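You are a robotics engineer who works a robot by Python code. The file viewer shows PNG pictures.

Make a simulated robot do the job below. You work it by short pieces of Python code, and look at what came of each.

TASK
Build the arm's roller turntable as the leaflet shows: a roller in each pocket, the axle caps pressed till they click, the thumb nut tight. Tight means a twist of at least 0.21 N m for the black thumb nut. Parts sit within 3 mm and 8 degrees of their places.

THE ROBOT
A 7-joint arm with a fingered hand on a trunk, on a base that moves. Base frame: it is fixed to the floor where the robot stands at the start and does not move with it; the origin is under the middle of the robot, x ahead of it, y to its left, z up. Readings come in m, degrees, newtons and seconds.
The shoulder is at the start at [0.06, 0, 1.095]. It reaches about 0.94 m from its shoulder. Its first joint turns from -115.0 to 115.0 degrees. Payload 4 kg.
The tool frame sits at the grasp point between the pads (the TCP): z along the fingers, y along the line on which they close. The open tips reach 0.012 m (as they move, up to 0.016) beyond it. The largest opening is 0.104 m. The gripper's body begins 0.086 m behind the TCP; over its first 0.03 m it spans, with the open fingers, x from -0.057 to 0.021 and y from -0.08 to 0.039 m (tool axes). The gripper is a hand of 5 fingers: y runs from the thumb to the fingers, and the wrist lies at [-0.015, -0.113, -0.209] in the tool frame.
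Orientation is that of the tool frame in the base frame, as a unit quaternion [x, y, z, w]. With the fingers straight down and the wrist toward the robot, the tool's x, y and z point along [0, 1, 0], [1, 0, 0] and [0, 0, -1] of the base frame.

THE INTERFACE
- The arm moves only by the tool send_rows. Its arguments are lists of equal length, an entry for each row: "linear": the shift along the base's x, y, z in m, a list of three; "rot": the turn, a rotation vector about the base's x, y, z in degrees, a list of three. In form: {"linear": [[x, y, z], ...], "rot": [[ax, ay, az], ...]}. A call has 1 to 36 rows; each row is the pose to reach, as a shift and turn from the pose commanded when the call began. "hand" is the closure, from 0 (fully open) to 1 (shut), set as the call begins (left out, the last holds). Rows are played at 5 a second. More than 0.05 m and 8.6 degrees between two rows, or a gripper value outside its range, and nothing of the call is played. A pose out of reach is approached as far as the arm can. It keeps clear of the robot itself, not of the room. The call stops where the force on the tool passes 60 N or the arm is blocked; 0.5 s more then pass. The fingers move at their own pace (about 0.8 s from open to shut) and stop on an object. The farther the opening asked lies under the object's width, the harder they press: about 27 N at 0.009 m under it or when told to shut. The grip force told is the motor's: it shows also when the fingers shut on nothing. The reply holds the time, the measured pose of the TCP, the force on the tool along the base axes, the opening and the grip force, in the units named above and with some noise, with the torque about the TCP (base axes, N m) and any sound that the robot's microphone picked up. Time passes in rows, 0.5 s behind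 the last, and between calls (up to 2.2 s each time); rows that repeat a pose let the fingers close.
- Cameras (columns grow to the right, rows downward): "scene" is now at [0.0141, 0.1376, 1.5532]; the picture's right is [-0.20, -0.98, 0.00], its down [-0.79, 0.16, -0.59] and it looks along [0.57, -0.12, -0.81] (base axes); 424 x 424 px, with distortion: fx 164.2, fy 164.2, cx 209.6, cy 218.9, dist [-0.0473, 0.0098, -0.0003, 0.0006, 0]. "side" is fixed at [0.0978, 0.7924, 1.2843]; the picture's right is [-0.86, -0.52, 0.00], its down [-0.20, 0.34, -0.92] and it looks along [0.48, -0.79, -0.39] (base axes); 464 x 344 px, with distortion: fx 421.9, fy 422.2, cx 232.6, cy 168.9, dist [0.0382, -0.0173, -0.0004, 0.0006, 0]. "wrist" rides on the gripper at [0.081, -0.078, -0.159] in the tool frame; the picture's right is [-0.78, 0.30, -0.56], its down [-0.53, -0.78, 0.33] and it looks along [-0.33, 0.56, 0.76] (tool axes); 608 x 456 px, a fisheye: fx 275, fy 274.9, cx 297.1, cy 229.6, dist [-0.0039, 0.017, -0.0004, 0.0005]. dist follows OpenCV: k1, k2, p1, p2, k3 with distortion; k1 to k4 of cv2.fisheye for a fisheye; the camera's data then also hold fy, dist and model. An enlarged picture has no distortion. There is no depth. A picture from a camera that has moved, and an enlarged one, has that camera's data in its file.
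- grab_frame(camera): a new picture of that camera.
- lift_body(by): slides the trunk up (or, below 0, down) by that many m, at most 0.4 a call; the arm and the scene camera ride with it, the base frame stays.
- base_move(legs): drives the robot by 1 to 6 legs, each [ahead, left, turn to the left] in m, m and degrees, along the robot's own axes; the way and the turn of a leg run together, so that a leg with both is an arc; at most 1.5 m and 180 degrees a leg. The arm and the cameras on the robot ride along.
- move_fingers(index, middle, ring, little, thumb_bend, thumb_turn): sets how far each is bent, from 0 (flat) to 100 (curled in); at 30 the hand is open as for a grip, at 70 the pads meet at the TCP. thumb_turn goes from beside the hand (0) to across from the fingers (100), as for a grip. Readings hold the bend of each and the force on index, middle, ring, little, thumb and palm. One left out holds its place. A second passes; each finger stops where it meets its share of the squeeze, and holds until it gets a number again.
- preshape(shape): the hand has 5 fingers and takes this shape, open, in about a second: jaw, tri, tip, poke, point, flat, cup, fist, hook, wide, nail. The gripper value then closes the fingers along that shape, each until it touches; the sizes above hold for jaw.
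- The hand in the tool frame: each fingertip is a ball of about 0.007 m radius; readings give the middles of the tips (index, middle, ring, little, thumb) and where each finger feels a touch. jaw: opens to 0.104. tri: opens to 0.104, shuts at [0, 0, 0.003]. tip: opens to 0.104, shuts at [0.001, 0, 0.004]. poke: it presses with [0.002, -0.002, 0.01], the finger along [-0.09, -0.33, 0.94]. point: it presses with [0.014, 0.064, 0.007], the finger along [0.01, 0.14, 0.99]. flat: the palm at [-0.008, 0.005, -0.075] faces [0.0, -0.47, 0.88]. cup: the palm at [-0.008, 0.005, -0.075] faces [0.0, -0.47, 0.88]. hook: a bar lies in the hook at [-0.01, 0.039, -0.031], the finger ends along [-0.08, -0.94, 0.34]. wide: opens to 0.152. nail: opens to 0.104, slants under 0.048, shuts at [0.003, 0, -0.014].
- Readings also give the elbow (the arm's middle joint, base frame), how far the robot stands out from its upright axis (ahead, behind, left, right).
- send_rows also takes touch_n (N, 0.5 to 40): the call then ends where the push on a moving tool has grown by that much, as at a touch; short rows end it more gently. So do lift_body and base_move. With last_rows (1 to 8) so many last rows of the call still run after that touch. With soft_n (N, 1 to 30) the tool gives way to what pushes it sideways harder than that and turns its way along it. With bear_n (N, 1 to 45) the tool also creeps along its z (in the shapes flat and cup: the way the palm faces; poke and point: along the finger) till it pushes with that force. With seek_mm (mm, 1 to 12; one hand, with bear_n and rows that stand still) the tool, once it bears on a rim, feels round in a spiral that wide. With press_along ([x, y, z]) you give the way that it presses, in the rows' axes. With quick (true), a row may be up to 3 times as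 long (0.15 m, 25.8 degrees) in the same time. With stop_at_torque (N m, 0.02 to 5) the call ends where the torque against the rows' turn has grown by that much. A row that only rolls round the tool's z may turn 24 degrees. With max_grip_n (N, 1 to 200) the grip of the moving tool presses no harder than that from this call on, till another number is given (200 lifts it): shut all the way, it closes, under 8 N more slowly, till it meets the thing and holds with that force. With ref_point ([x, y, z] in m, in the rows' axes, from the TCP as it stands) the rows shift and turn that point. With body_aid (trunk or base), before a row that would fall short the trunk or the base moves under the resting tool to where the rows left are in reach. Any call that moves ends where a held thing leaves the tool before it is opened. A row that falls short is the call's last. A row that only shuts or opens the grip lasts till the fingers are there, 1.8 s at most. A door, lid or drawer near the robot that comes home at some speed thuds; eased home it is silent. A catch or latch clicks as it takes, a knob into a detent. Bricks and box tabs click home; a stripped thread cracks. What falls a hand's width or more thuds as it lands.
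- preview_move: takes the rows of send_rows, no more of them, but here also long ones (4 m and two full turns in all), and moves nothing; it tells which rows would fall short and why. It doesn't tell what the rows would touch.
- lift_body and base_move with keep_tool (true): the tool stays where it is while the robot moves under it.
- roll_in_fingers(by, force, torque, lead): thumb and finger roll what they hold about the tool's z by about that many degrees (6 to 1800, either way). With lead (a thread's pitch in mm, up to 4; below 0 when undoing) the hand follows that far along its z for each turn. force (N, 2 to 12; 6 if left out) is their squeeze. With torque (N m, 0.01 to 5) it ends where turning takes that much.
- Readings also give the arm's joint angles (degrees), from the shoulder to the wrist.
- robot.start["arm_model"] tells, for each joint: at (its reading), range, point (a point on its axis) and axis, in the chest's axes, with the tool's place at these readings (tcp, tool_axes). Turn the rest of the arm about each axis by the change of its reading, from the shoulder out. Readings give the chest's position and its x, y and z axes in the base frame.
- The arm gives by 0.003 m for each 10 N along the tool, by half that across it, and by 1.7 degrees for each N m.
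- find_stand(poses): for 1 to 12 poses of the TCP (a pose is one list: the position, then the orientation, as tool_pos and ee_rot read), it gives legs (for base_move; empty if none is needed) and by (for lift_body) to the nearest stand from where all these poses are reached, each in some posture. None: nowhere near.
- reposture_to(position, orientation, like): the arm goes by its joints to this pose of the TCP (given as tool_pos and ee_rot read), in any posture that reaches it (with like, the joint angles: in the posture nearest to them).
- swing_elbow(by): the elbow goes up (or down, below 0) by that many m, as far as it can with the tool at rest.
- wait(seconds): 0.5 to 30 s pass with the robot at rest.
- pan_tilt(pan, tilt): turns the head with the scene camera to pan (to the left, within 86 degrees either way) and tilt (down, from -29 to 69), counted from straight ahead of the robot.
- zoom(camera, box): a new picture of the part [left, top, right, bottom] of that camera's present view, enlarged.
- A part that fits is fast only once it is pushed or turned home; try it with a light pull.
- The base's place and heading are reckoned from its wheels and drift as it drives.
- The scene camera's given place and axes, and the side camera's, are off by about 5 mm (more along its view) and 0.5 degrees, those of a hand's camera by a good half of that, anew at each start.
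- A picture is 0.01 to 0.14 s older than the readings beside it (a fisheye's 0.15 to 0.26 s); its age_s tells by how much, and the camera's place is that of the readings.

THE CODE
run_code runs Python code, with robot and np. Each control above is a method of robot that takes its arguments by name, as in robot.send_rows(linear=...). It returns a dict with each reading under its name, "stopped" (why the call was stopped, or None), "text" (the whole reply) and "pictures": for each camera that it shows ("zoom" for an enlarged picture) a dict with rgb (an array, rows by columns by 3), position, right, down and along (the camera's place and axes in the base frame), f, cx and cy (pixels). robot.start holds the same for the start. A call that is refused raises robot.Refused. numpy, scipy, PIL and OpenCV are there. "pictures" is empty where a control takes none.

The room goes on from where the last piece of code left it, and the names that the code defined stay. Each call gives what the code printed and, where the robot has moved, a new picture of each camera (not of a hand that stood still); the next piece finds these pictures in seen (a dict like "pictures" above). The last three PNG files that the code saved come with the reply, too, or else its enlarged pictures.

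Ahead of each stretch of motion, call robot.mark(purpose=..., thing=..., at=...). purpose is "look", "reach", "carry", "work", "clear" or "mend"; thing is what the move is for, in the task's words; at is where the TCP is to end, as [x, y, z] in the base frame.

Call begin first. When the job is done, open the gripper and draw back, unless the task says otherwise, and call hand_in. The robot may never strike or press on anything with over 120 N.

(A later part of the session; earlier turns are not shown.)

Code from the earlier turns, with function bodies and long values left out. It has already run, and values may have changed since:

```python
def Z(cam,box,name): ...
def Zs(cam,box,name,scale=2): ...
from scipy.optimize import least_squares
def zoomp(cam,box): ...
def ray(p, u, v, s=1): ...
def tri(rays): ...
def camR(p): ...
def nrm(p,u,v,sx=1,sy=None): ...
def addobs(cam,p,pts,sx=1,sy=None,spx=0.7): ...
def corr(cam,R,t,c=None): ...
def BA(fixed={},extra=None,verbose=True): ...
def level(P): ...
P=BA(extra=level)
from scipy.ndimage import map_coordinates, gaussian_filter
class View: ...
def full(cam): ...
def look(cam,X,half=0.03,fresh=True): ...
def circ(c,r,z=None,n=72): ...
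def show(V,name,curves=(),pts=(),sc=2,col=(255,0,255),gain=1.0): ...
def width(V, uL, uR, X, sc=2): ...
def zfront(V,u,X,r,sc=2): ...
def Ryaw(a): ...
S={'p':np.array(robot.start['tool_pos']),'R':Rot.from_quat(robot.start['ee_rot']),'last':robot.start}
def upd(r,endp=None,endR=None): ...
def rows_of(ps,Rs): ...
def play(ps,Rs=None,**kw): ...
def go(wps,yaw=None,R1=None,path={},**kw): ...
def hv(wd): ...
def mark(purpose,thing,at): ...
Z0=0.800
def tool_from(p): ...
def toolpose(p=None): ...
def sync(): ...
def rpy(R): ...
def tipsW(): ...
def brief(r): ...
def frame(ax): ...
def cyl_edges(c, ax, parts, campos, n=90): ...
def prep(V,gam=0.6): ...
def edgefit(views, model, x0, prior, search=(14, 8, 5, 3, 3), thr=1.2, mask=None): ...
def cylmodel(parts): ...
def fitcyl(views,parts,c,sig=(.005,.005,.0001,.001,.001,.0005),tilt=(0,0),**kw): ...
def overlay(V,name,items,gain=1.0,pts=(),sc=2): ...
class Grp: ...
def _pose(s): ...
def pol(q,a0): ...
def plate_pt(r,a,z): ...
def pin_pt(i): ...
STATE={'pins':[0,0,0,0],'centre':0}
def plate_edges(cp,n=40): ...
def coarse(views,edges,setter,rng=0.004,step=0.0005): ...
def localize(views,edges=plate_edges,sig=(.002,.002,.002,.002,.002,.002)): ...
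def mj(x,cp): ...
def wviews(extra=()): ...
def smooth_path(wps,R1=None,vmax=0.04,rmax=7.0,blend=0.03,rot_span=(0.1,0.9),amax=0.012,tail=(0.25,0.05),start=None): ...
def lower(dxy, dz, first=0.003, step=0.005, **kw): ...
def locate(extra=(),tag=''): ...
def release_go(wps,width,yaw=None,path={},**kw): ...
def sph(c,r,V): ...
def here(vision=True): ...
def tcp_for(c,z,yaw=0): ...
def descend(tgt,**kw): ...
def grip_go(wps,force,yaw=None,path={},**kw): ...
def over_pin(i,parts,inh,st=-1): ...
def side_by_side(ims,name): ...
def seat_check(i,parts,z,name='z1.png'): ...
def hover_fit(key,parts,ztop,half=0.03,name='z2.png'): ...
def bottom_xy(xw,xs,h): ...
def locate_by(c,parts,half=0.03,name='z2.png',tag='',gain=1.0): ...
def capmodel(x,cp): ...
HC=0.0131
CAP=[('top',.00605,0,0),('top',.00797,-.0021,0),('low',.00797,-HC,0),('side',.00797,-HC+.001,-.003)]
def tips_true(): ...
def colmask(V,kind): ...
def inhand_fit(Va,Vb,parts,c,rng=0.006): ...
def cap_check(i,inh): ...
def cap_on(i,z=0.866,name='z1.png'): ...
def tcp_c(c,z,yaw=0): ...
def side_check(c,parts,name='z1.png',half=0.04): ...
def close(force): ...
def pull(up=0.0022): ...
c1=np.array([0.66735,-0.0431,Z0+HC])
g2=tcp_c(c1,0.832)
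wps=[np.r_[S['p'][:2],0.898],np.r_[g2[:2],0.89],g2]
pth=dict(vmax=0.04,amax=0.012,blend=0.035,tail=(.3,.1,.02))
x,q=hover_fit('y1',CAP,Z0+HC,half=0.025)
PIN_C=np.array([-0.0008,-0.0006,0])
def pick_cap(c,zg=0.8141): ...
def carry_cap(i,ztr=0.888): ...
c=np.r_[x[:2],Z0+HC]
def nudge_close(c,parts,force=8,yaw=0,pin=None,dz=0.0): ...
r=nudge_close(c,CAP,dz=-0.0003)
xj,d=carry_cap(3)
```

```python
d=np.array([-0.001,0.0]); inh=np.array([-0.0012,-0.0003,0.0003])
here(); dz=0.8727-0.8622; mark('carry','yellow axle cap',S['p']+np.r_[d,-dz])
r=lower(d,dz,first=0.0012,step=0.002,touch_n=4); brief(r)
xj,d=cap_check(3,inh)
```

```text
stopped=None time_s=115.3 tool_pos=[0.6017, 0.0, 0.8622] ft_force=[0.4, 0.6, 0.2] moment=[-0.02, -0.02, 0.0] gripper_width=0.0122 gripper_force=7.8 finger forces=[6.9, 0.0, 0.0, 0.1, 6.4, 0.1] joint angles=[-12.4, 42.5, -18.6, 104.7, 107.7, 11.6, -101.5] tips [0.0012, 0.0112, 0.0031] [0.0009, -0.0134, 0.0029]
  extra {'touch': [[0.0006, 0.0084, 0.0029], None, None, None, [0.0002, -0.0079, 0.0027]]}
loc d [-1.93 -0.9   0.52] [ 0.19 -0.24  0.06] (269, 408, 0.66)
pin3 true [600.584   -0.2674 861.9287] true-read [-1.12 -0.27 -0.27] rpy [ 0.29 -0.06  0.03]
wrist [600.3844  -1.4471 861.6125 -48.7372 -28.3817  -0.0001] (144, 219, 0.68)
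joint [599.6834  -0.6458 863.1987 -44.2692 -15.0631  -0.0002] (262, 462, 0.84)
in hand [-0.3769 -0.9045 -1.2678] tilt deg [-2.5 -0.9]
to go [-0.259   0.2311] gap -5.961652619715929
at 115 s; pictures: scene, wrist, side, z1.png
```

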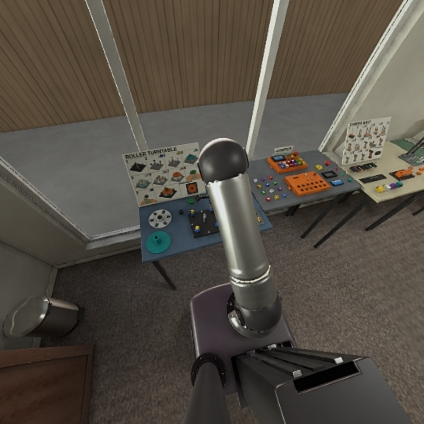

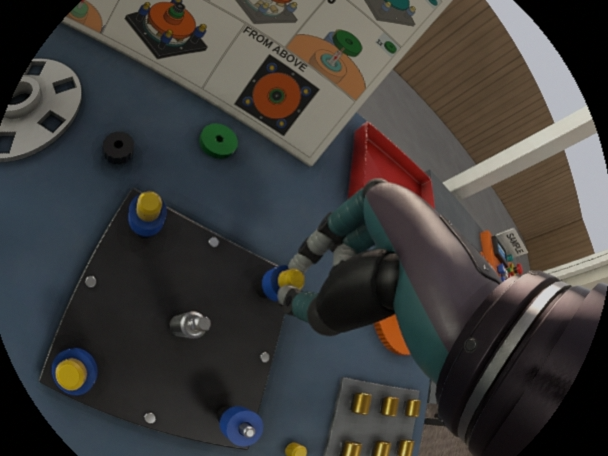

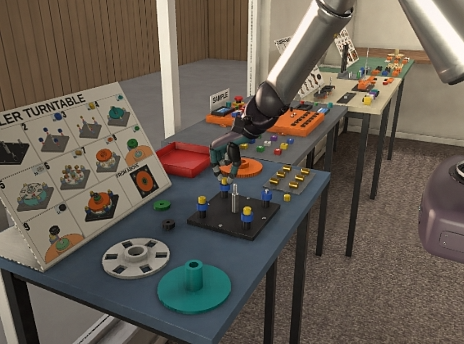

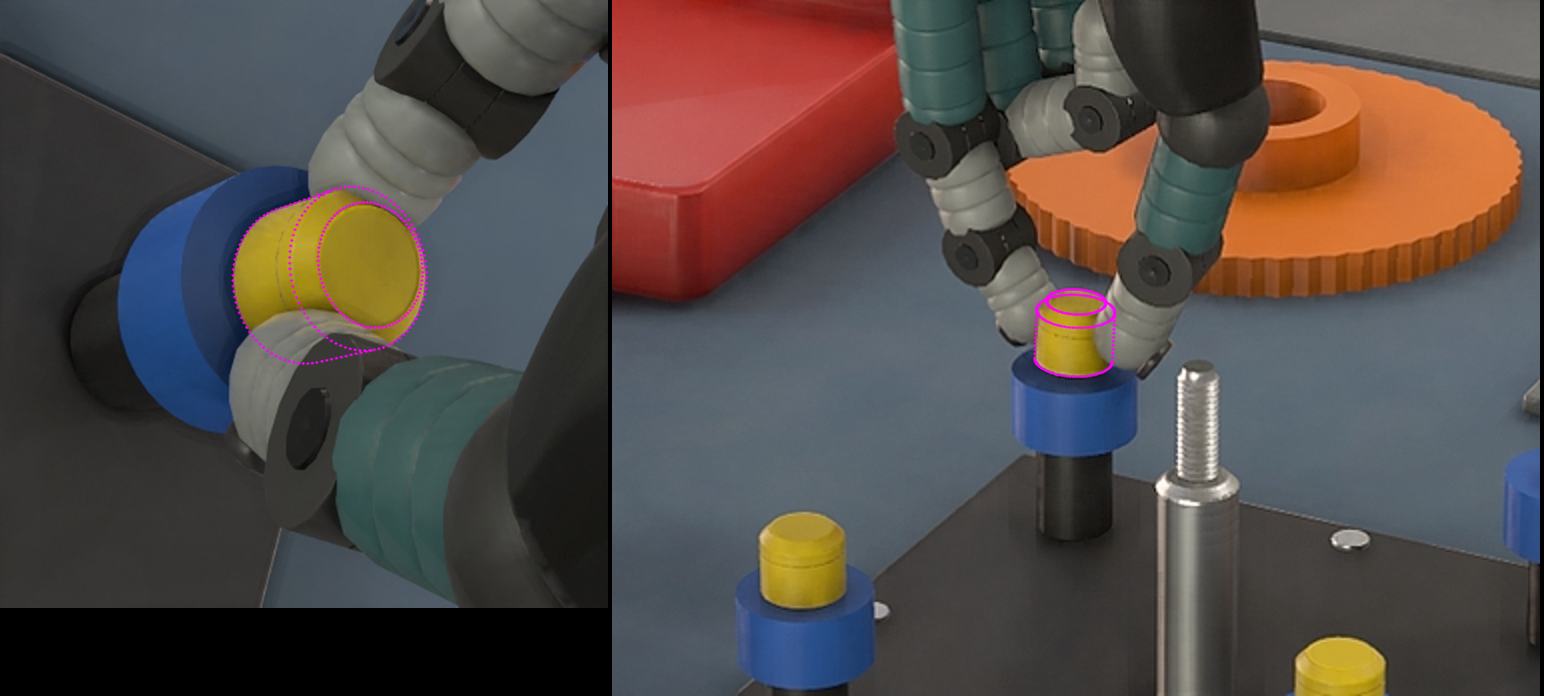

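```python
def press_cap(i):
    here(); p0=S['p'].copy(); mark('work','yellow axle cap',p0-[0,0,.0015])
    r=play([p0]+[p0-[0,0,z] for z in np.arange(.0015,.0106,.0015)],max_grip_n=20,touch_n=15); brief(r)
    assert r.get('heard')=='snap'
    here(False); r=pull(0.0028); xj=cap_on(i,name='z3.png'); return r,xj
r,xj=press_cap(3)
STATE['pins'][3]=2
c2=np.r_[P['y2'][:2],Z0+HC]
here(); g2=tcp_c(c2,0.832)
wps=[np.r_[S['p'][:2],0.90],np.r_[g2[:2],0.895],g2]; pth=dict(vmax=0.04,amax=0.012,blend=0.03,tail=(.3,.1,.02))
print(robot.preview_move(**rows_of(*smooth_path(wps,**pth))))
```

```text
stopped=stopped in row 8: the force on the tool changed by as much as was asked; the commanded pose now lies on the row's line, as far along as the tool got time_s=117.6 tool_pos=[0.6023, -0.0006, 0.8593] ft_force=[-1.4, 0.2, 5.3] moment=[0.02, 0.03, 0.01] gripper_width=0.0111 gripper_force=20.1 finger forces=[19.8, 0.0, 0.1, 0.0, 20.4, 0.1] joint angles=[-12.9, 43.0, -19.2, 104.5, 108.7, 11.9, -102.0] tips [0.0011, 0.0095, 0.003] [0.001, -0.0135, 0.0021]
  extra {'touch': [[0.0012, 0.0074, 0.0027], None, None, None, [0.0019, -0.0087, 0.002]], 'stopped in row 8': "the force on the tool changed by as much as was asked; the commanded pose now lies on the row's line, as far along as the tool got"}
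Traceback (most recent call last):
  File "code52", line 7, in <module>
    r,xj=press_cap(3)
         ~~~~~~~~~^^^
  File "code52", line 5, in press_cap
    assert r.get('heard')=='snap'
           ^^^^^^^^^^^^^^^^^^^^^^
AssertionError
at 118 s; pictures: scene, wrist, side
```

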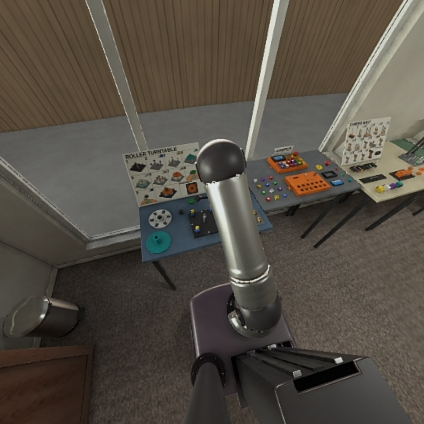

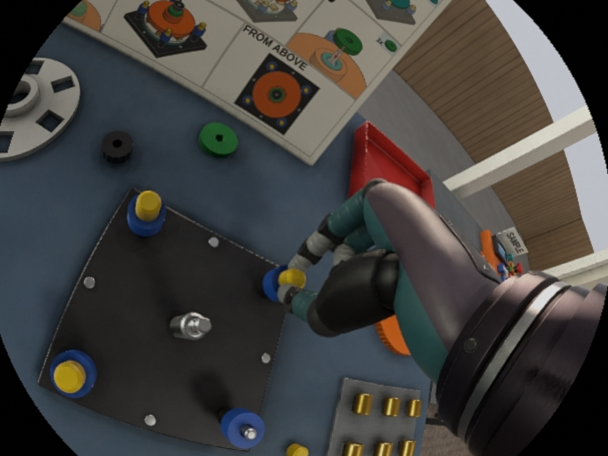

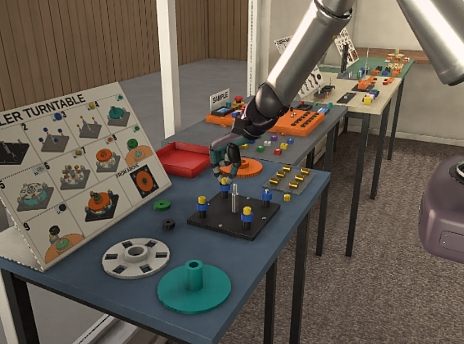

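```python
xj=cap_on(3); print('in hand',S['Rm'].inv().apply(xj[:3]-S['true'])*1000)
Vb=look('side',np.r_[pin_pt(3)[:2],0.856],0.02); show(Vb,'z2.png',sc=3);
```

```text
loc d [-0.15 -0.88 -1.01] [ 0.17 -0.06  0.01] (283, 420, 0.67)
pin3 true [601.2476  -0.426  859.8744] true-read [-1.05  0.17  0.57] rpy [ 0.22 -0.18 -0.14]
cap top [600.4749  -0.6006 862.5883] tilt [ 0.6 -1.1] (267, 445, 0.76) side only 862.7000427437661 (162, 232, 0.48)
in hand [-0.1742 -0.7664 -2.7158]
at 118 s; pictures: z1.png, z2.png
```

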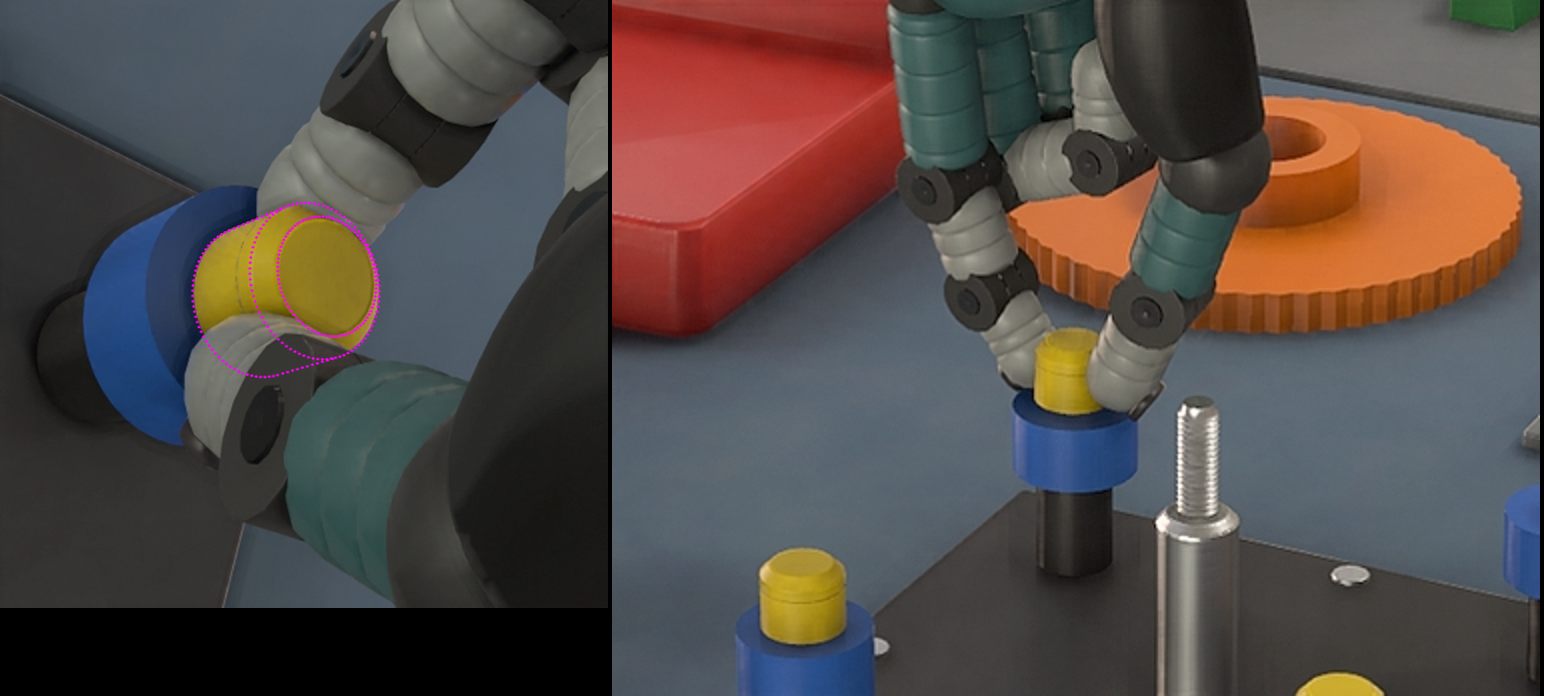

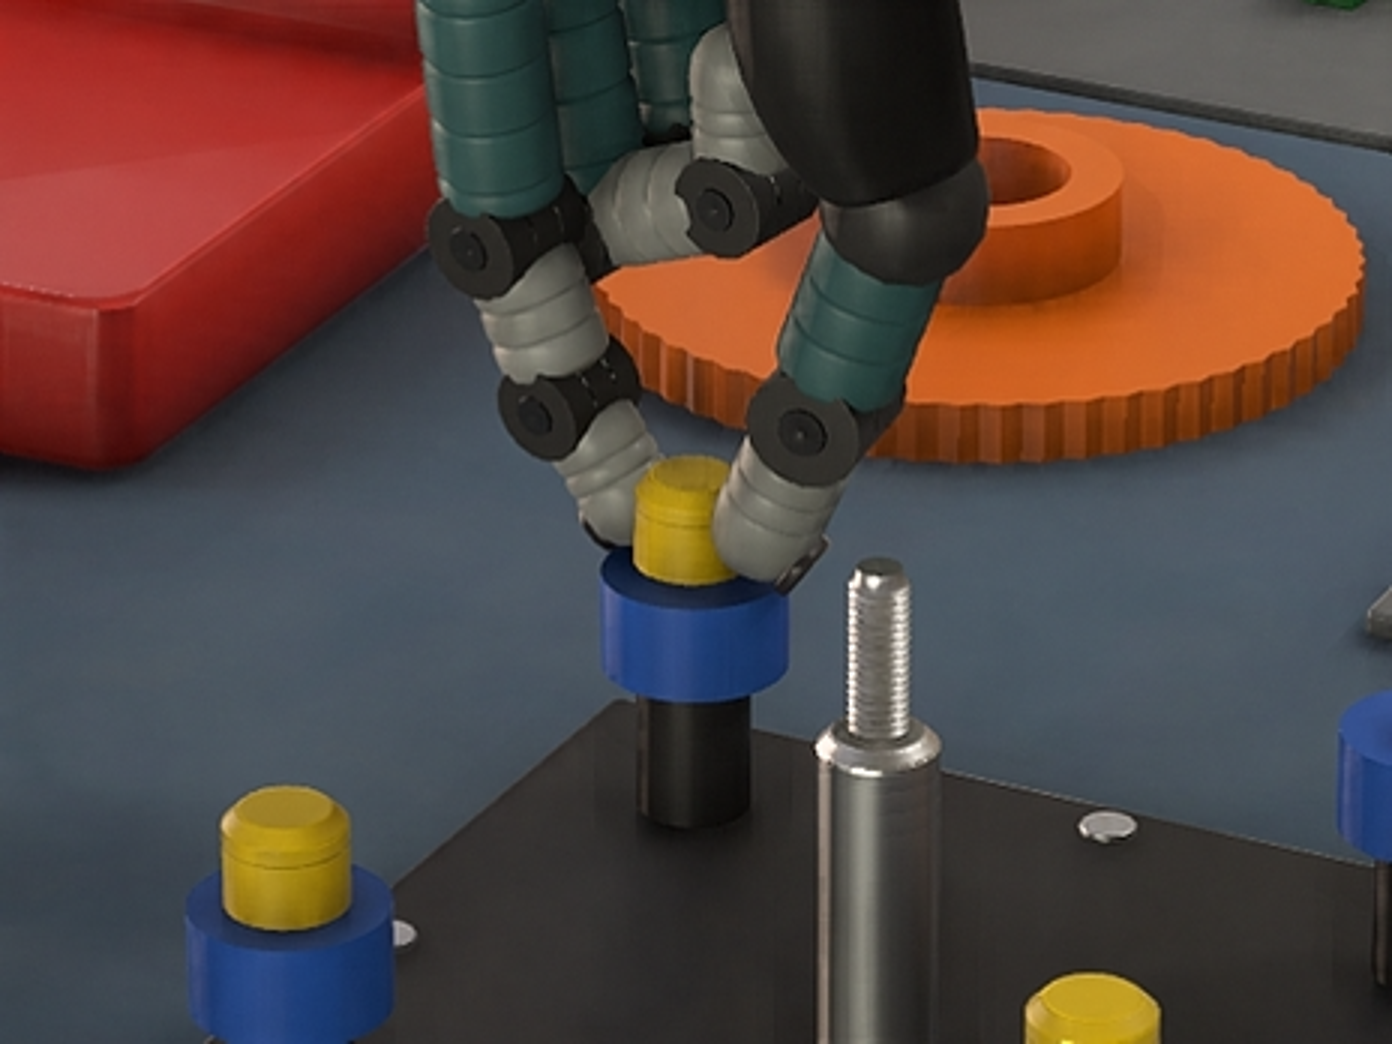

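```python
here(); p0=S['p'].copy(); mark('work','yellow axle cap',p0-[0,0,.0012])
r=play([p0-[0,0,z] for z in np.arange(.002,.0121,.002)],max_grip_n=27,touch_n=18); brief(r)
xj=cap_on(3); print('in hand',S['Rm'].inv().apply(xj[:3]-S['true'])*1000)
```

```text
stopped=stopped in row 6: the force on the tool changed by as much as was asked; the commanded pose now lies on the row's line, as far along as the tool got time_s=119.8 tool_pos=[0.6035, 0.0011, 0.8586] ft_force=[-1.1, 2.0, 4.8] moment=[0.04, -0.01, 0.0] gripper_width=0.0097 gripper_force=27.3 finger forces=[26.7, 0.0, 0.0, 0.0, 26.6, 0.1] joint angles=[-13.7, 43.3, -20.1, 104.6, 110.1, 12.4, -102.8] tips [0.0003, 0.0094, 0.0034] [-0.0015, -0.0132, 0.0019]
  extra {'touch': [[0.0011, 0.0069, 0.0024], None, None, None, [0.0001, -0.0082, 0.0019]], 'stopped in row 6': "the force on the tool changed by as much as was asked; the commanded pose now lies on the row's line, as far along as the tool got"}
loc d [-2.59 -1.5  -0.5 ] [-0.01  0.   -0.13] (248, 418, 0.82)
pin3 true [601.4214   0.2632 859.7411] true-read [-2.08 -0.84  1.14] rpy [ 0.13 -0.32 -0.3 ]
cap top [600.5764  -0.5286 862.6368] tilt [0.4 0.2] (303, 454, 0.6) side only 862.6906825441592 (168, 240, 0.42)
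in hand [-0.7873 -0.8263 -2.9023]
at 120 s; pictures: scene, wrist, side, z1.png
```

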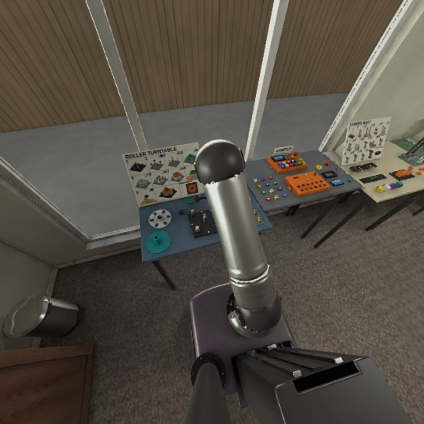

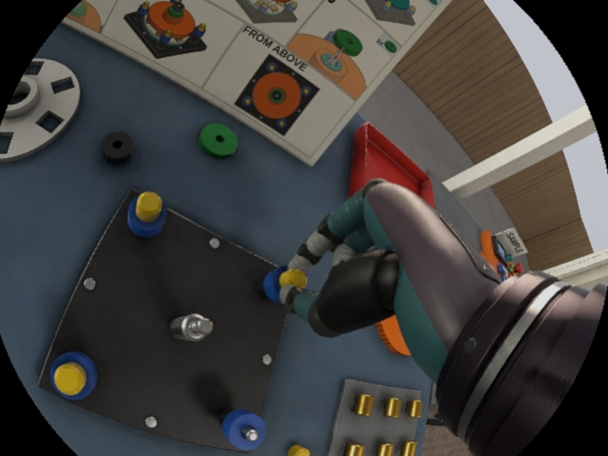

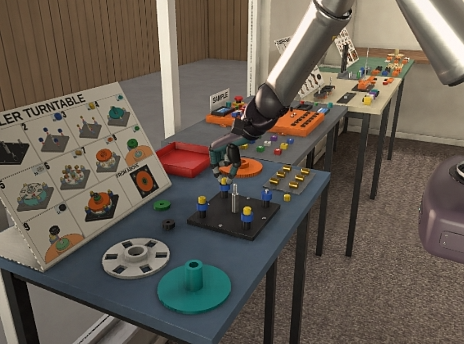

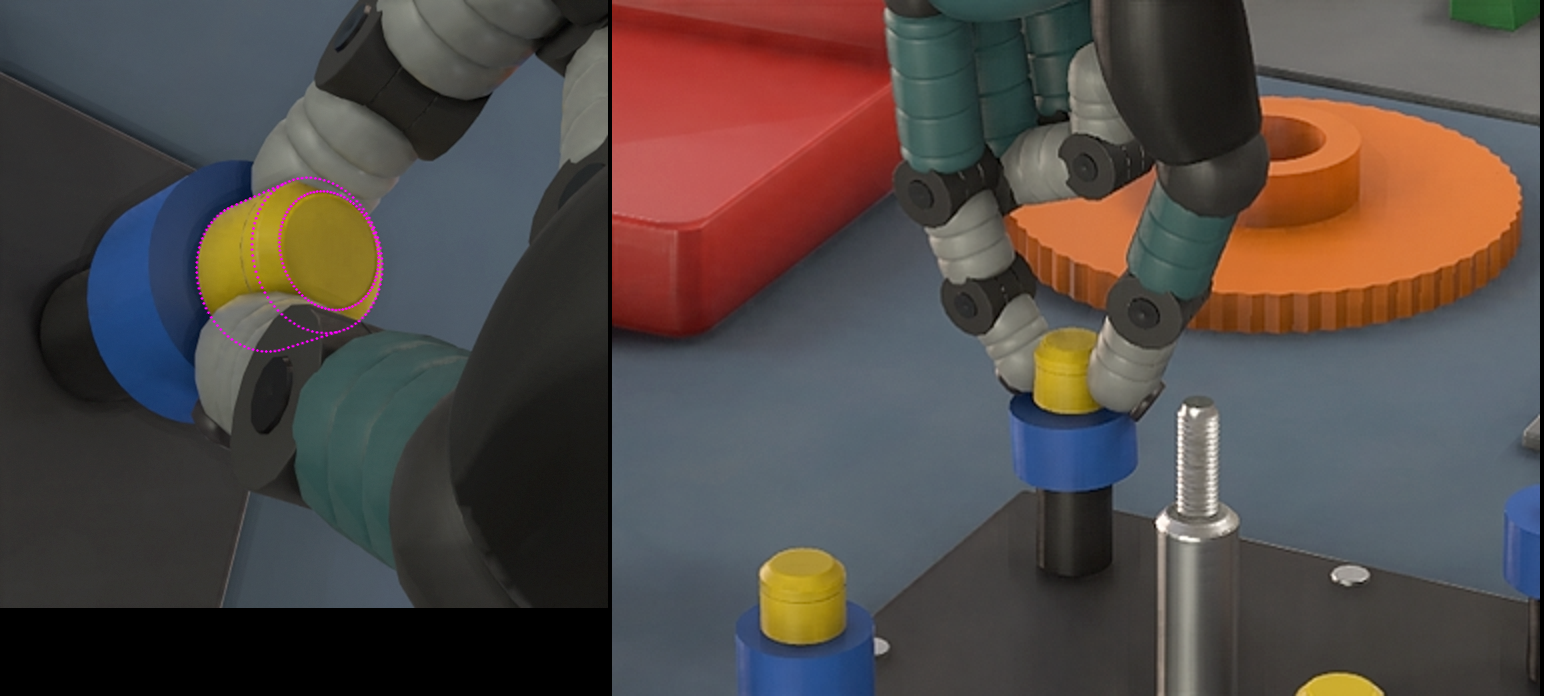

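```python
def top_press(i,touch=18,purpose='work'):
    here(); tgt=tcp_for(pin_pt(i),0.8795); mark(purpose,'yellow axle cap',tgt-[0,0,.007]); p0=S['p'].copy()
    r=play([p0+[0,0,.001],p0+[0,0,.003],p0+[0,0,.009],np.r_[tgt[:2],0.876],tgt,tgt],hand=hv(0.028),max_grip_n=14); brief(r)
    xj=cap_on(i,name='z2.png'); assert S['true'][2]-xj[2]>0.0135
    here(); p0=S['p'].copy()
    r=play([p0]+[np.r_[tgt[:2],z] for z in np.arange(0.877,0.8605,-0.002)],hand=1.0,max_grip_n=14,touch_n=touch); brief(r)
    return r,cap_on(i)
r,xj=top_press(3,20)
```

```text
stopped=None time_s=121.5 tool_pos=[0.6019, -0.0002, 0.878] ft_force=[0.3, 0.2, 0.4] moment=[0.02, 0.01, 0.0] gripper_width=0.0267 gripper_force=0.0 finger forces=[0.0, 0.0, 0.0, 0.0, 0.0, 0.0] joint angles=[-9.2, 39.6, -14.4, 104.8, 95.2, 8.6, -91.0] tips [-0.0004, 0.0204, 0.004] [0.0005, -0.0223, 0.0021]
loc d [-0.21 -0.89 -0.99] [-0.02 -0.17  0.1 ] (260, 395, 0.64)
pin3 true [600.5205  -0.5219 878.5688] true-read [-1.38 -0.32  0.57] rpy [ 0.04  0.08 -0.14]
cap top [600.1154  -0.1617 862.9021] tilt [-0.3  0.7] (428, 494, 0.42) side only 862.6973164215184 (217, 247, 0.29)
stopped=stopped in row 10: the force on the tool changed by as much as was asked; the commanded pose now lies on the row's line, as far along as the tool got time_s=125.0 tool_pos=[0.6033, 0.0012, 0.8709] ft_force=[-1.1, -0.1, 4.8] moment=[-0.04, 0.03, -0.02] gripper_width=0.0 gripper_force=6.6 finger forces=[0.0, 0.0, 0.0, 0.1, 0.0, 0.0] joint angles=[-11.3, 41.1, -16.9, 104.6, 104.0, 10.1, -98.3] tips [0.003, 0.0029, 0.0045] [-0.0021, -0.0063, 0.0029]
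  extra {'heard': 'snap', 'stopped in row 10': "the force on the tool changed by as much as was asked; the commanded pose now lies on the row's line, as far along as the tool got"}
loc d [-2.04 -0.63  0.46] [-0.02 -0.17  0.13] (281, 423, 0.62)
pin3 true [602.3106   1.7767 871.5504] true-read [-0.99  0.58  0.65] rpy [ 0.17 -0.43 -0.11]
cap top [600.5642  -0.432  861.5026] tilt [-0.  -0.3] (281, 397, 0.49) side only 861.4687076671601 (163, 216, 0.34)
at 125 s; pictures: scene, wrist, side, z2.png, z1.png
```

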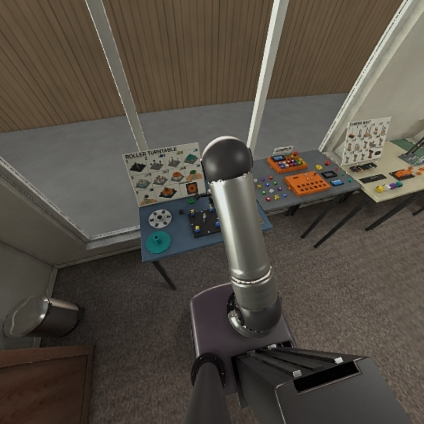

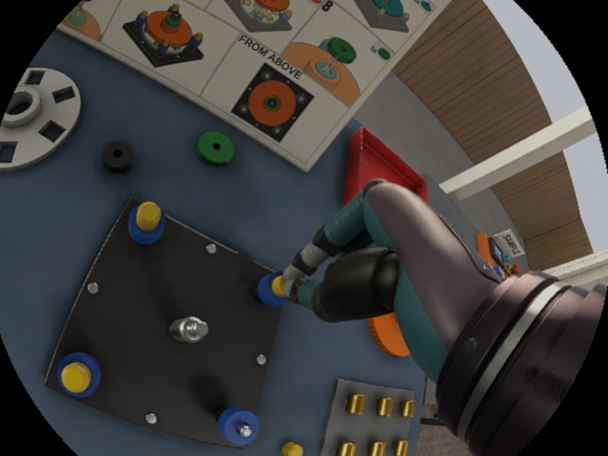

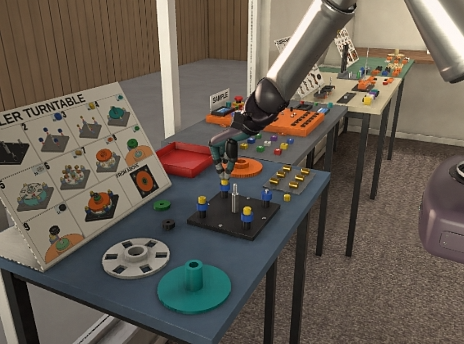

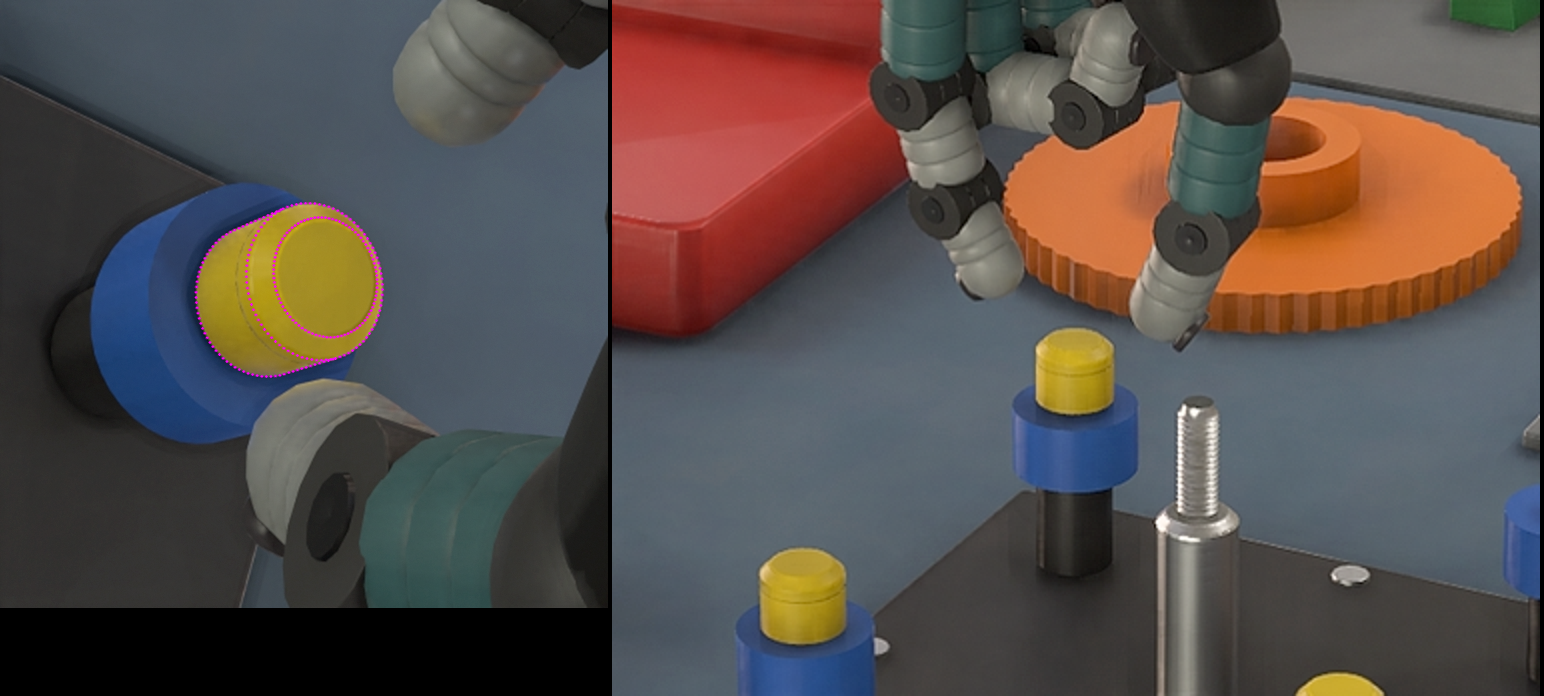

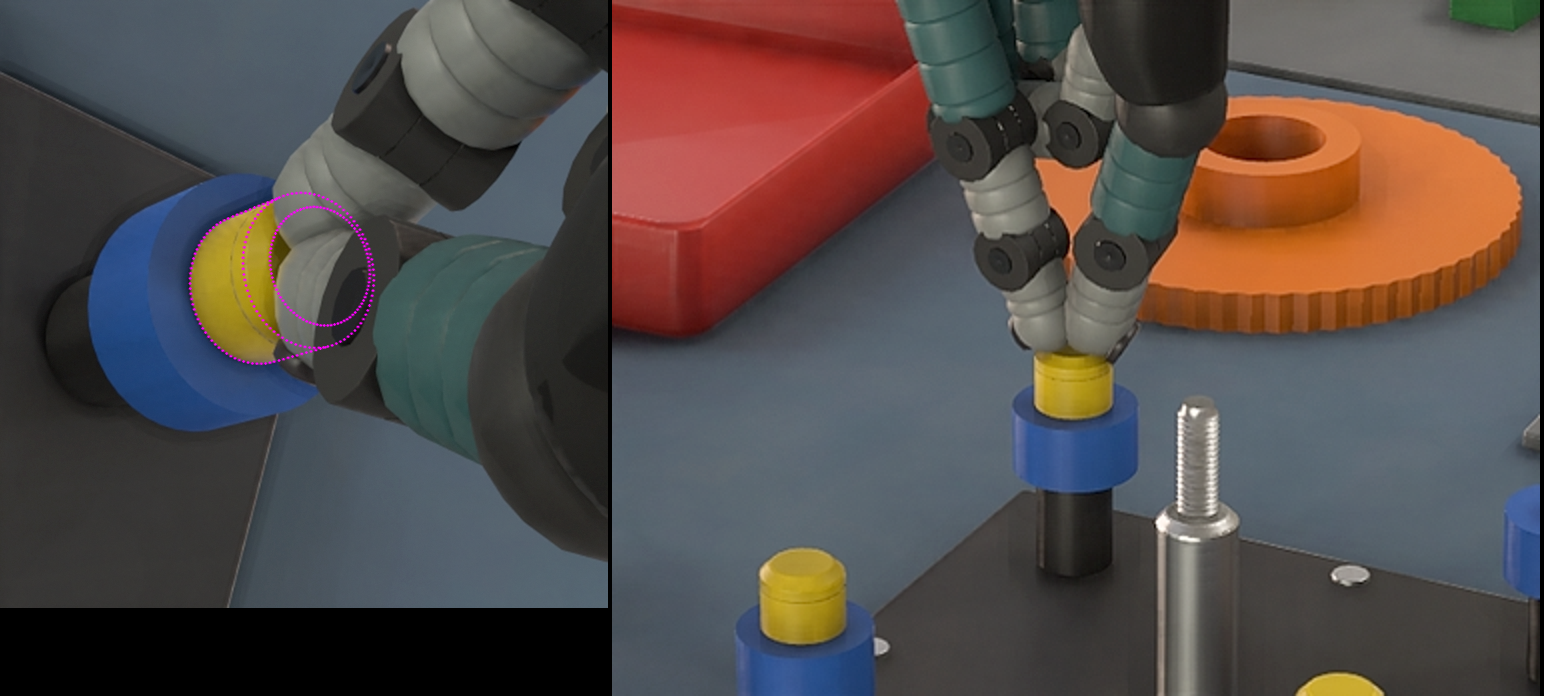

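```python
STATE['pins'][3]=2
c2=np.r_[P['y2'][:2],Z0+HC]; P['y2']=c2
here(); g2=tcp_c(c2,0.832); mark('reach','yellow axle cap',g2-[0,0,.018])
wps=[np.r_[S['p'][:2],0.905],np.r_[g2[:2],0.895],g2]; pth=dict(vmax=0.035,amax=0.01,blend=0.03,tail=(.3,.1,.02))
pv=robot.preview_move(**rows_of(*smooth_path(wps,**pth)))['text']; print(pv); assert pv.startswith('every')
r=go(wps,path=pth,hand=hv(0.030),max_grip_n=8); brief(r)
x,q=hover_fit('y2',CAP,Z0+HC,half=0.025)
```

```text
every row is in reach
fingertips at the last pose, as now bent (base frame): [[0.477, -0.086, 0.827], [0.47, -0.097, 0.884], [0.468, -0.114, 0.892], [0.467, -0.125, 0.897], [0.468, -0.091, 0.828]]
stopped=None time_s=128.0 tool_pos=[0.4733, -0.0894, 0.831] ft_force=[-0.3, -0.1, -0.7] moment=[0.01, -0.01, -0.04] gripper_width=0.0284 gripper_force=0.0 finger forces=[0.1, 0.1, 0.0, 0.1, 0.0, 0.0] joint angles=[-6.0, 41.6, -28.5, 125.4, 130.7, 33.1, -136.6] tips [-0.0011, 0.0222, 0.0042] [0.0, -0.0228, 0.0033]
loc d [-0.   -0.39  1.29] [-0.03 -0.22  0.01] (373, 463, 0.54)
y2 true [473.1576 -89.0709 832.0296] true-read [-0.14  0.33  1.03] rpy [ 0.01 -0.3  -0.15]
y2 [473.102  -89.0614 813.1114  -0.121   -0.2728  -0.0515] (215, 247, 0.34) [ 0.4724 -0.089   0.8131]
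at 128 s; pictures: scene, wrist, side, z2.png
```

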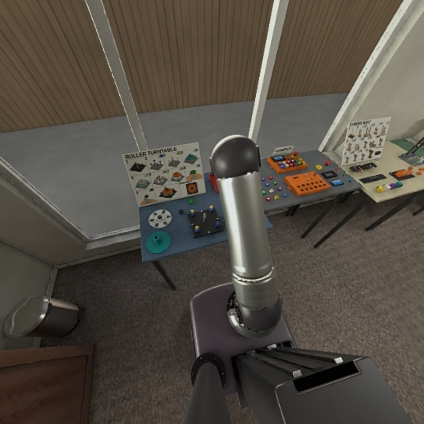

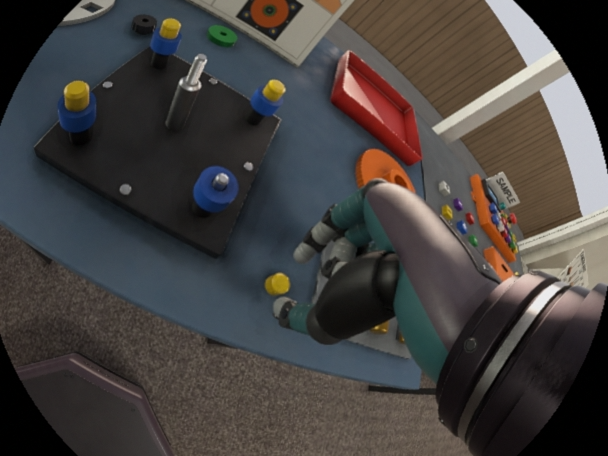

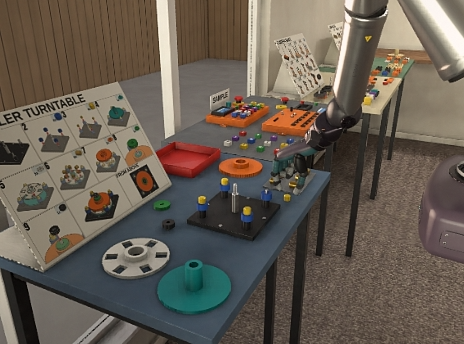

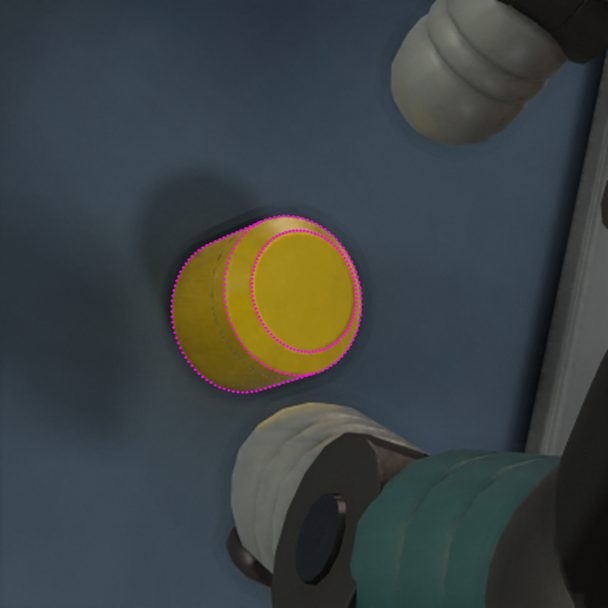

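```python
def pick_cap(c,zg=0.8143):
    here(); tgt=tcp_c(c,zg); mark('reach','yellow axle cap',tgt)
    r=descend(tgt); brief(r)
    q=locate_by(c,CAP,half=0.03,tag='cap'); ih=S['Rm'].inv().apply(c-S['true']); print('in hand',ih*1000)
    assert 'touch' not in r and q[0]>0.7*q[1]
    if abs(ih[0]-PIN_C[0])<0.001 and abs(ih[1]-PIN_C[1])<0.002: r=close(8)
    else: r=nudge_close(c,CAP)
    assert min(r['finger forces'][0],r['finger forces'][4])>4
pick_cap(np.r_[x[:2],Z0+HC])
locate(tag='held'); xj,d=carry_cap(2)
```

```text
stopped=None time_s=129.2 tool_pos=[0.4739, -0.0895, 0.8126] ft_force=[-0.6, -0.1, 0.9] moment=[0.0, 0.0, -0.01] gripper_width=0.0284 gripper_force=0.1 finger forces=[0.1, 0.0, 0.0, 0.1, 0.0, 0.1] joint angles=[-6.5, 45.4, -28.8, 124.7, 134.1, 35.6, -138.5] tips [-0.0011, 0.0222, 0.0042] [0.0, -0.0228, 0.0033]
cap true [472.4413 -88.2952 814.9518] true-read [-1.46  1.2   2.35] (206, 247, 0.36)
in hand [-0.7696  0.6571  1.8517]
stopped=None time_s=130.9 tool_pos=[0.4738, -0.0895, 0.8125] ft_force=[-0.7, -0.1, 0.5] moment=[-0.01, 0.01, -0.01] gripper_width=0.0111 gripper_force=2.9 finger forces=[6.6, 0.0, 0.0, 0.0, 6.7, 0.1] joint angles=[-6.5, 45.4, -28.8, 124.7, 134.1, 35.6, -138.5] tips [0.0007, 0.0125, 0.0037] [0.0002, -0.014, 0.0026]
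  extra {'mean force': [0.03, 0.22, 0.33], 'touch': [[0.0, 0.0075, 0.0041], None, None, None, [0.0006, -0.0086, 0.0042]]}
loc d [-0.54 -0.08  0.4 ] [-0.19 -0.1   0.04] (523, 626, 0.43)
held true [473.4322 -88.8119 813.9762] true-read [-0.37  0.69  1.48] rpy [-0.01 -0.28 -0.16]
stopped=None time_s=133.5 tool_pos=[0.4906, -0.0079, 0.8757] ft_force=[-0.1, 0.3, -0.1] moment=[0.0, -0.03, 0.01] gripper_width=0.0098 gripper_force=3.2 finger forces=[3.7, 0.0, 0.0, 0.0, 3.6, 0.0] joint angles=[-20.1, 32.3, -27.8, 126.1, 134.0, 19.5, -129.5] tips [0.0007, 0.0125, 0.0037] [0.0002, -0.014, 0.0026]
  extra {'touch': [[0.0009, 0.0072, 0.0046], None, None, None, [0.0012, -0.0096, 0.0037]]}
loc d [-1.17 -1.6  -0.26] [-0.15 -0.32 -0.02] (394, 590, 0.6)
pin2 true [490.7273  -8.23   875.1257] true-read [ 0.13 -0.33 -0.57] rpy [-0.02 -0.46 -0.26]
wrist [490.9744  -8.9025 872.0256   3.8074 -15.3357  -0.    ] (157, 227, 0.54)
joint [491.4786  -9.4096 870.9792   3.4801 -20.8823   0.0002] (252, 436, 0.74)
in hand [-1.1862  0.7464  4.1455] tilt deg [ 0.2 -1.2]
to go [-0.3804 -1.3151] gap 1.8187550308265132
at 134 s; pictures: scene, wrist, side, z2.png, z1.png
```

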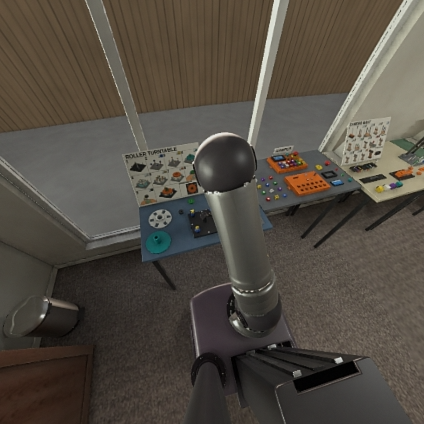

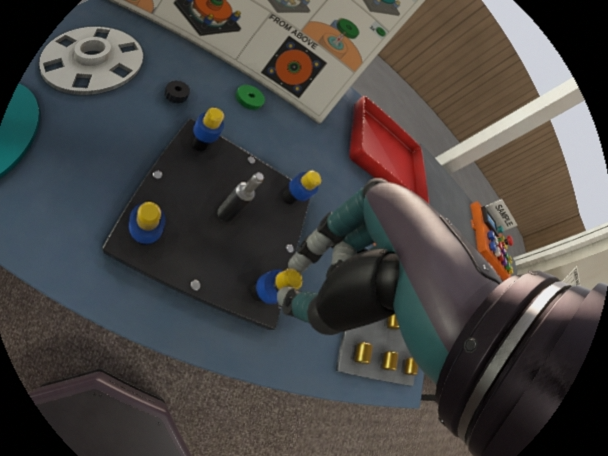

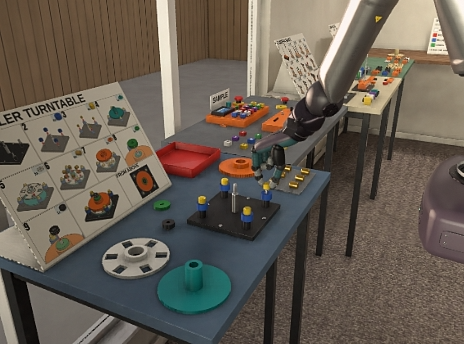

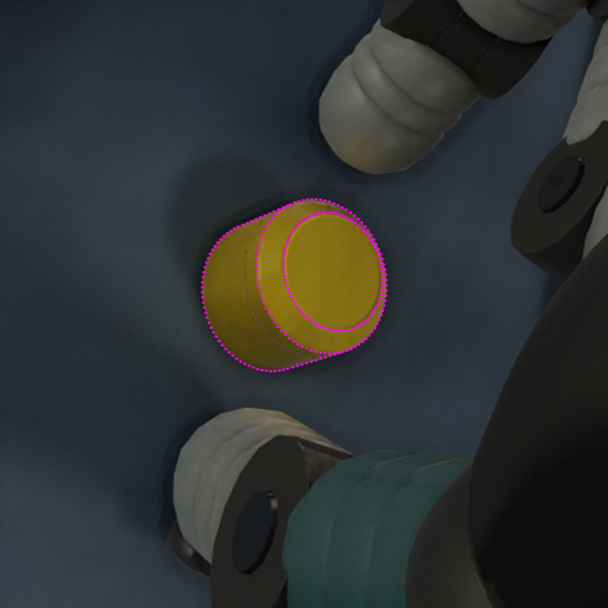

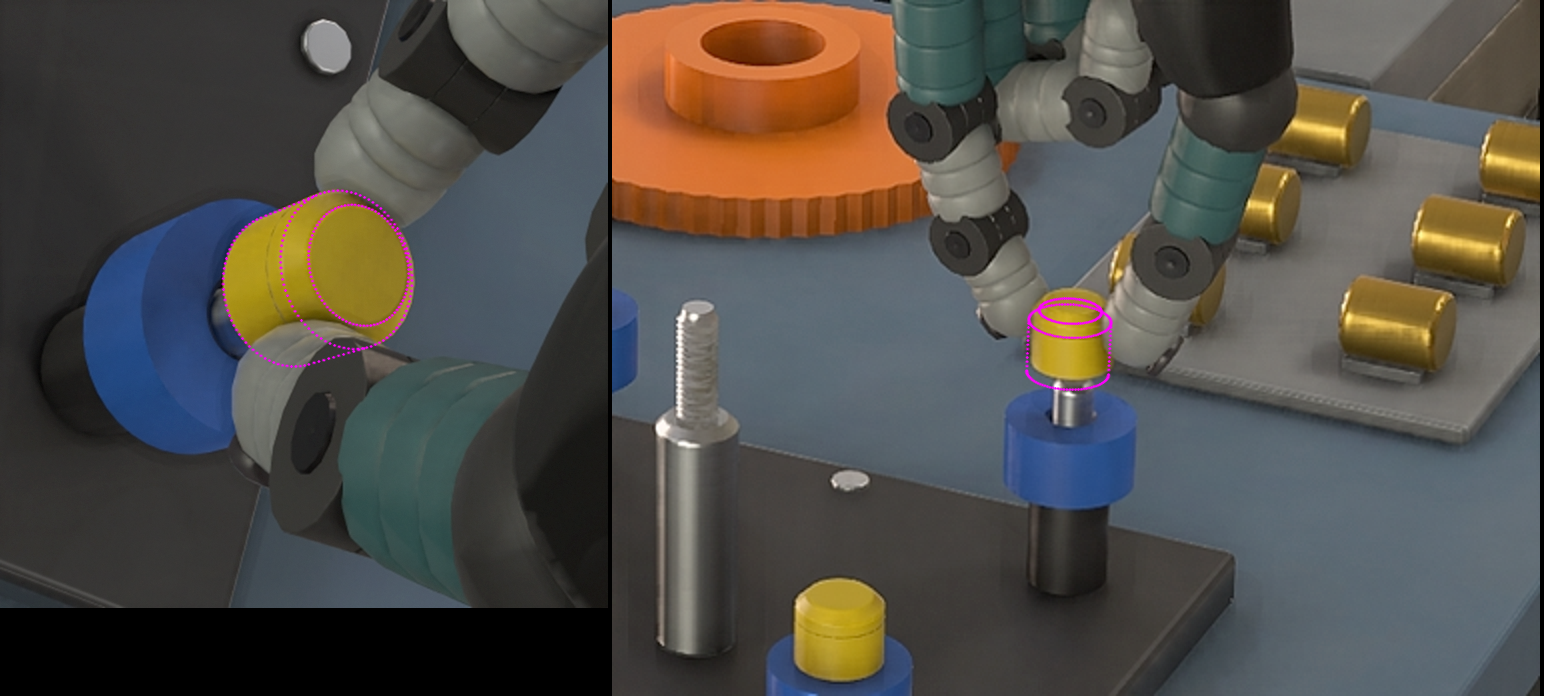

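```python
def edgefit(views,model,x0,prior,search=(14,8,5,3,3),thr=1.2,mask=None):
    x=np.array(x0,float); x0=np.array(x0,float); prior=np.array(prior,float)
    for sr in search:
        data=[]
        for V in views:
            g=prep(V); cp=V.pose()[1]; X,T=model(x,cp); uv=V.proj(X); t=V.proj(X+T*1e-4)-uv; t/=np.linalg.norm(t,axis=1)[:,None]+1e-12; nn=np.c_[-t[:,1],t[:,0]]
            k=V.f/np.linalg.norm(X.mean(0)-cp)*1e-3
            srv=max(2.5,sr*k/8); s=np.arange(-srv-1,srv+1.01,0.5)
            prof=0
            for dt in (-1.5,0,1.5):
                q=uv[:,None,:]+nn[:,None,:]*s[None,:,None]+t[:,None,:]*dt
                prof=prof+np.stack([map_coordinates(c,[q[...,1],q[...,0]],order=1,mode='nearest') for c in g],-1)/3
            gr=np.linalg.norm(prof[:,2:]-prof[:,:-2],axis=2); ss=s[1:-1]
            pk=(gr[:,1:-1]>=gr[:,:-2])&(gr[:,1:-1]>=gr[:,2:])
            sc=np.sqrt(gr[:,1:-1])*pk*np.exp(-0.5*(ss[1:-1]/srv)**2); j=sc.argmax(1)+1; I=np.arange(len(j))
            a,b,c=gr[I,j-1],gr[I,j],gr[I,j+1]; off=ss[j]+0.5*np.clip(0.5*(a-c)/(a-2*b+c-1e-9),-1,1)
            H,W=V.rgb.shape[:2]; ok=(b>thr)&(sc.max(1)>0)&(uv[:,0]>2)&(uv[:,0]<W-3)&(uv[:,1]>2)&(uv[:,1]<H-3)
            data.append((V,cp,uv+nn*off[:,None],nn,ok))
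        fs=max(0.7,sr/5)
        def raw(xx): return np.concatenate([((V.proj(model(xx,cp)[0])-e)*nn).sum(1)[ok] for V,cp,e,nn,ok in data])
        def res(xx):
            r=raw(xx); return np.r_[np.sign(r)*fs*np.sqrt(np.log1p((r/fs)**2)),(xx-x0)/prior]
        x=least_squares(res,x,x_scale=prior).x
    r=raw(x); return x,(int((np.abs(r)<1).sum()),len(r),round(float(np.median(np.abs(r))),2) if len(r) else 9)
def inhand_fit(Va,Vb,parts,c,rng=0.006):
    xm=np.r_[c,0,0,0]; c=c+coarse([Va],lambda cp:cylmodel(parts)(xm,cp),None,rng=rng)
    xw,q=fitcyl([Va],parts,c,sig=(.003,.003,.00002,.1,.1,.000001),search=(8,5,3,3))
    dr=xw[:3]-Va.pose()[1]; dr/=-dr[2]; best=None
    for dz in np.arange(-.003,.0031,.001):
        xs,q=fitcyl([Vb],parts,xw[:3]-dr*dz,tilt=xw[3:5],sig=(.0003,.0003,.001,.002,.002,.000001),search=(3,3))
        if best is None or q[0]>best[1][0]: best=(xs,q)
    xs=best[0]; xw,q=fitcyl([Va],parts,xw[:3]+dr*(xw[2]-xs[2]),tilt=xw[3:5],sig=(.003,.003,.00002,.1,.1,.000001),search=(5,3,3))
    print('wrist',xw*1000,q,'\nside ',xs*1000,best[1])
    xj=(xw+xs)/2; xj[3:5]=xw[3:5]
    print('in hand',S['Rm'].inv().apply(xj[:3]-S['true'])*1000,'tilt deg',np.degrees(xj[3:5]).round(1))
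    a=show(Va,None,curves=[cylmodel(parts)(xw,Va.pose()[1])[0]],gain=1.2,sc=1)
    b=show(Vb,None,curves=[cylmodel(parts)(xj,Vb.pose()[1])[0]],gain=1.2,sc=2)
    side_by_side([a,b],'z1.png'); return xw,xj
inh=np.array([0,-0.0003,0.0015]); xj,d=cap_check(2,inh)
```

```text
loc d [-1.16 -1.59 -0.22] [-0.15 -0.3  -0.03] (388, 585, 0.61)
pin2 true [490.7402  -8.2228 875.1607] true-read [ 0.14 -0.32 -0.54] rpy [-0.02 -0.43 -0.26]
wrist [490.1021  -7.9669 873.9766   5.5077  -5.3132  -0.0002] (128, 216, 0.69) 
side  [490.1035  -8.2459 873.9822   4.2596  -7.6375  -0.    ] (200, 244, 0.35)
in hand [ 0.111  -0.6407  1.1801] tilt deg [ 0.3 -0.3]
to go [ 0.7681 -2.2669] gap 4.818996328136094
at 134 s; pictures: z1.png
```

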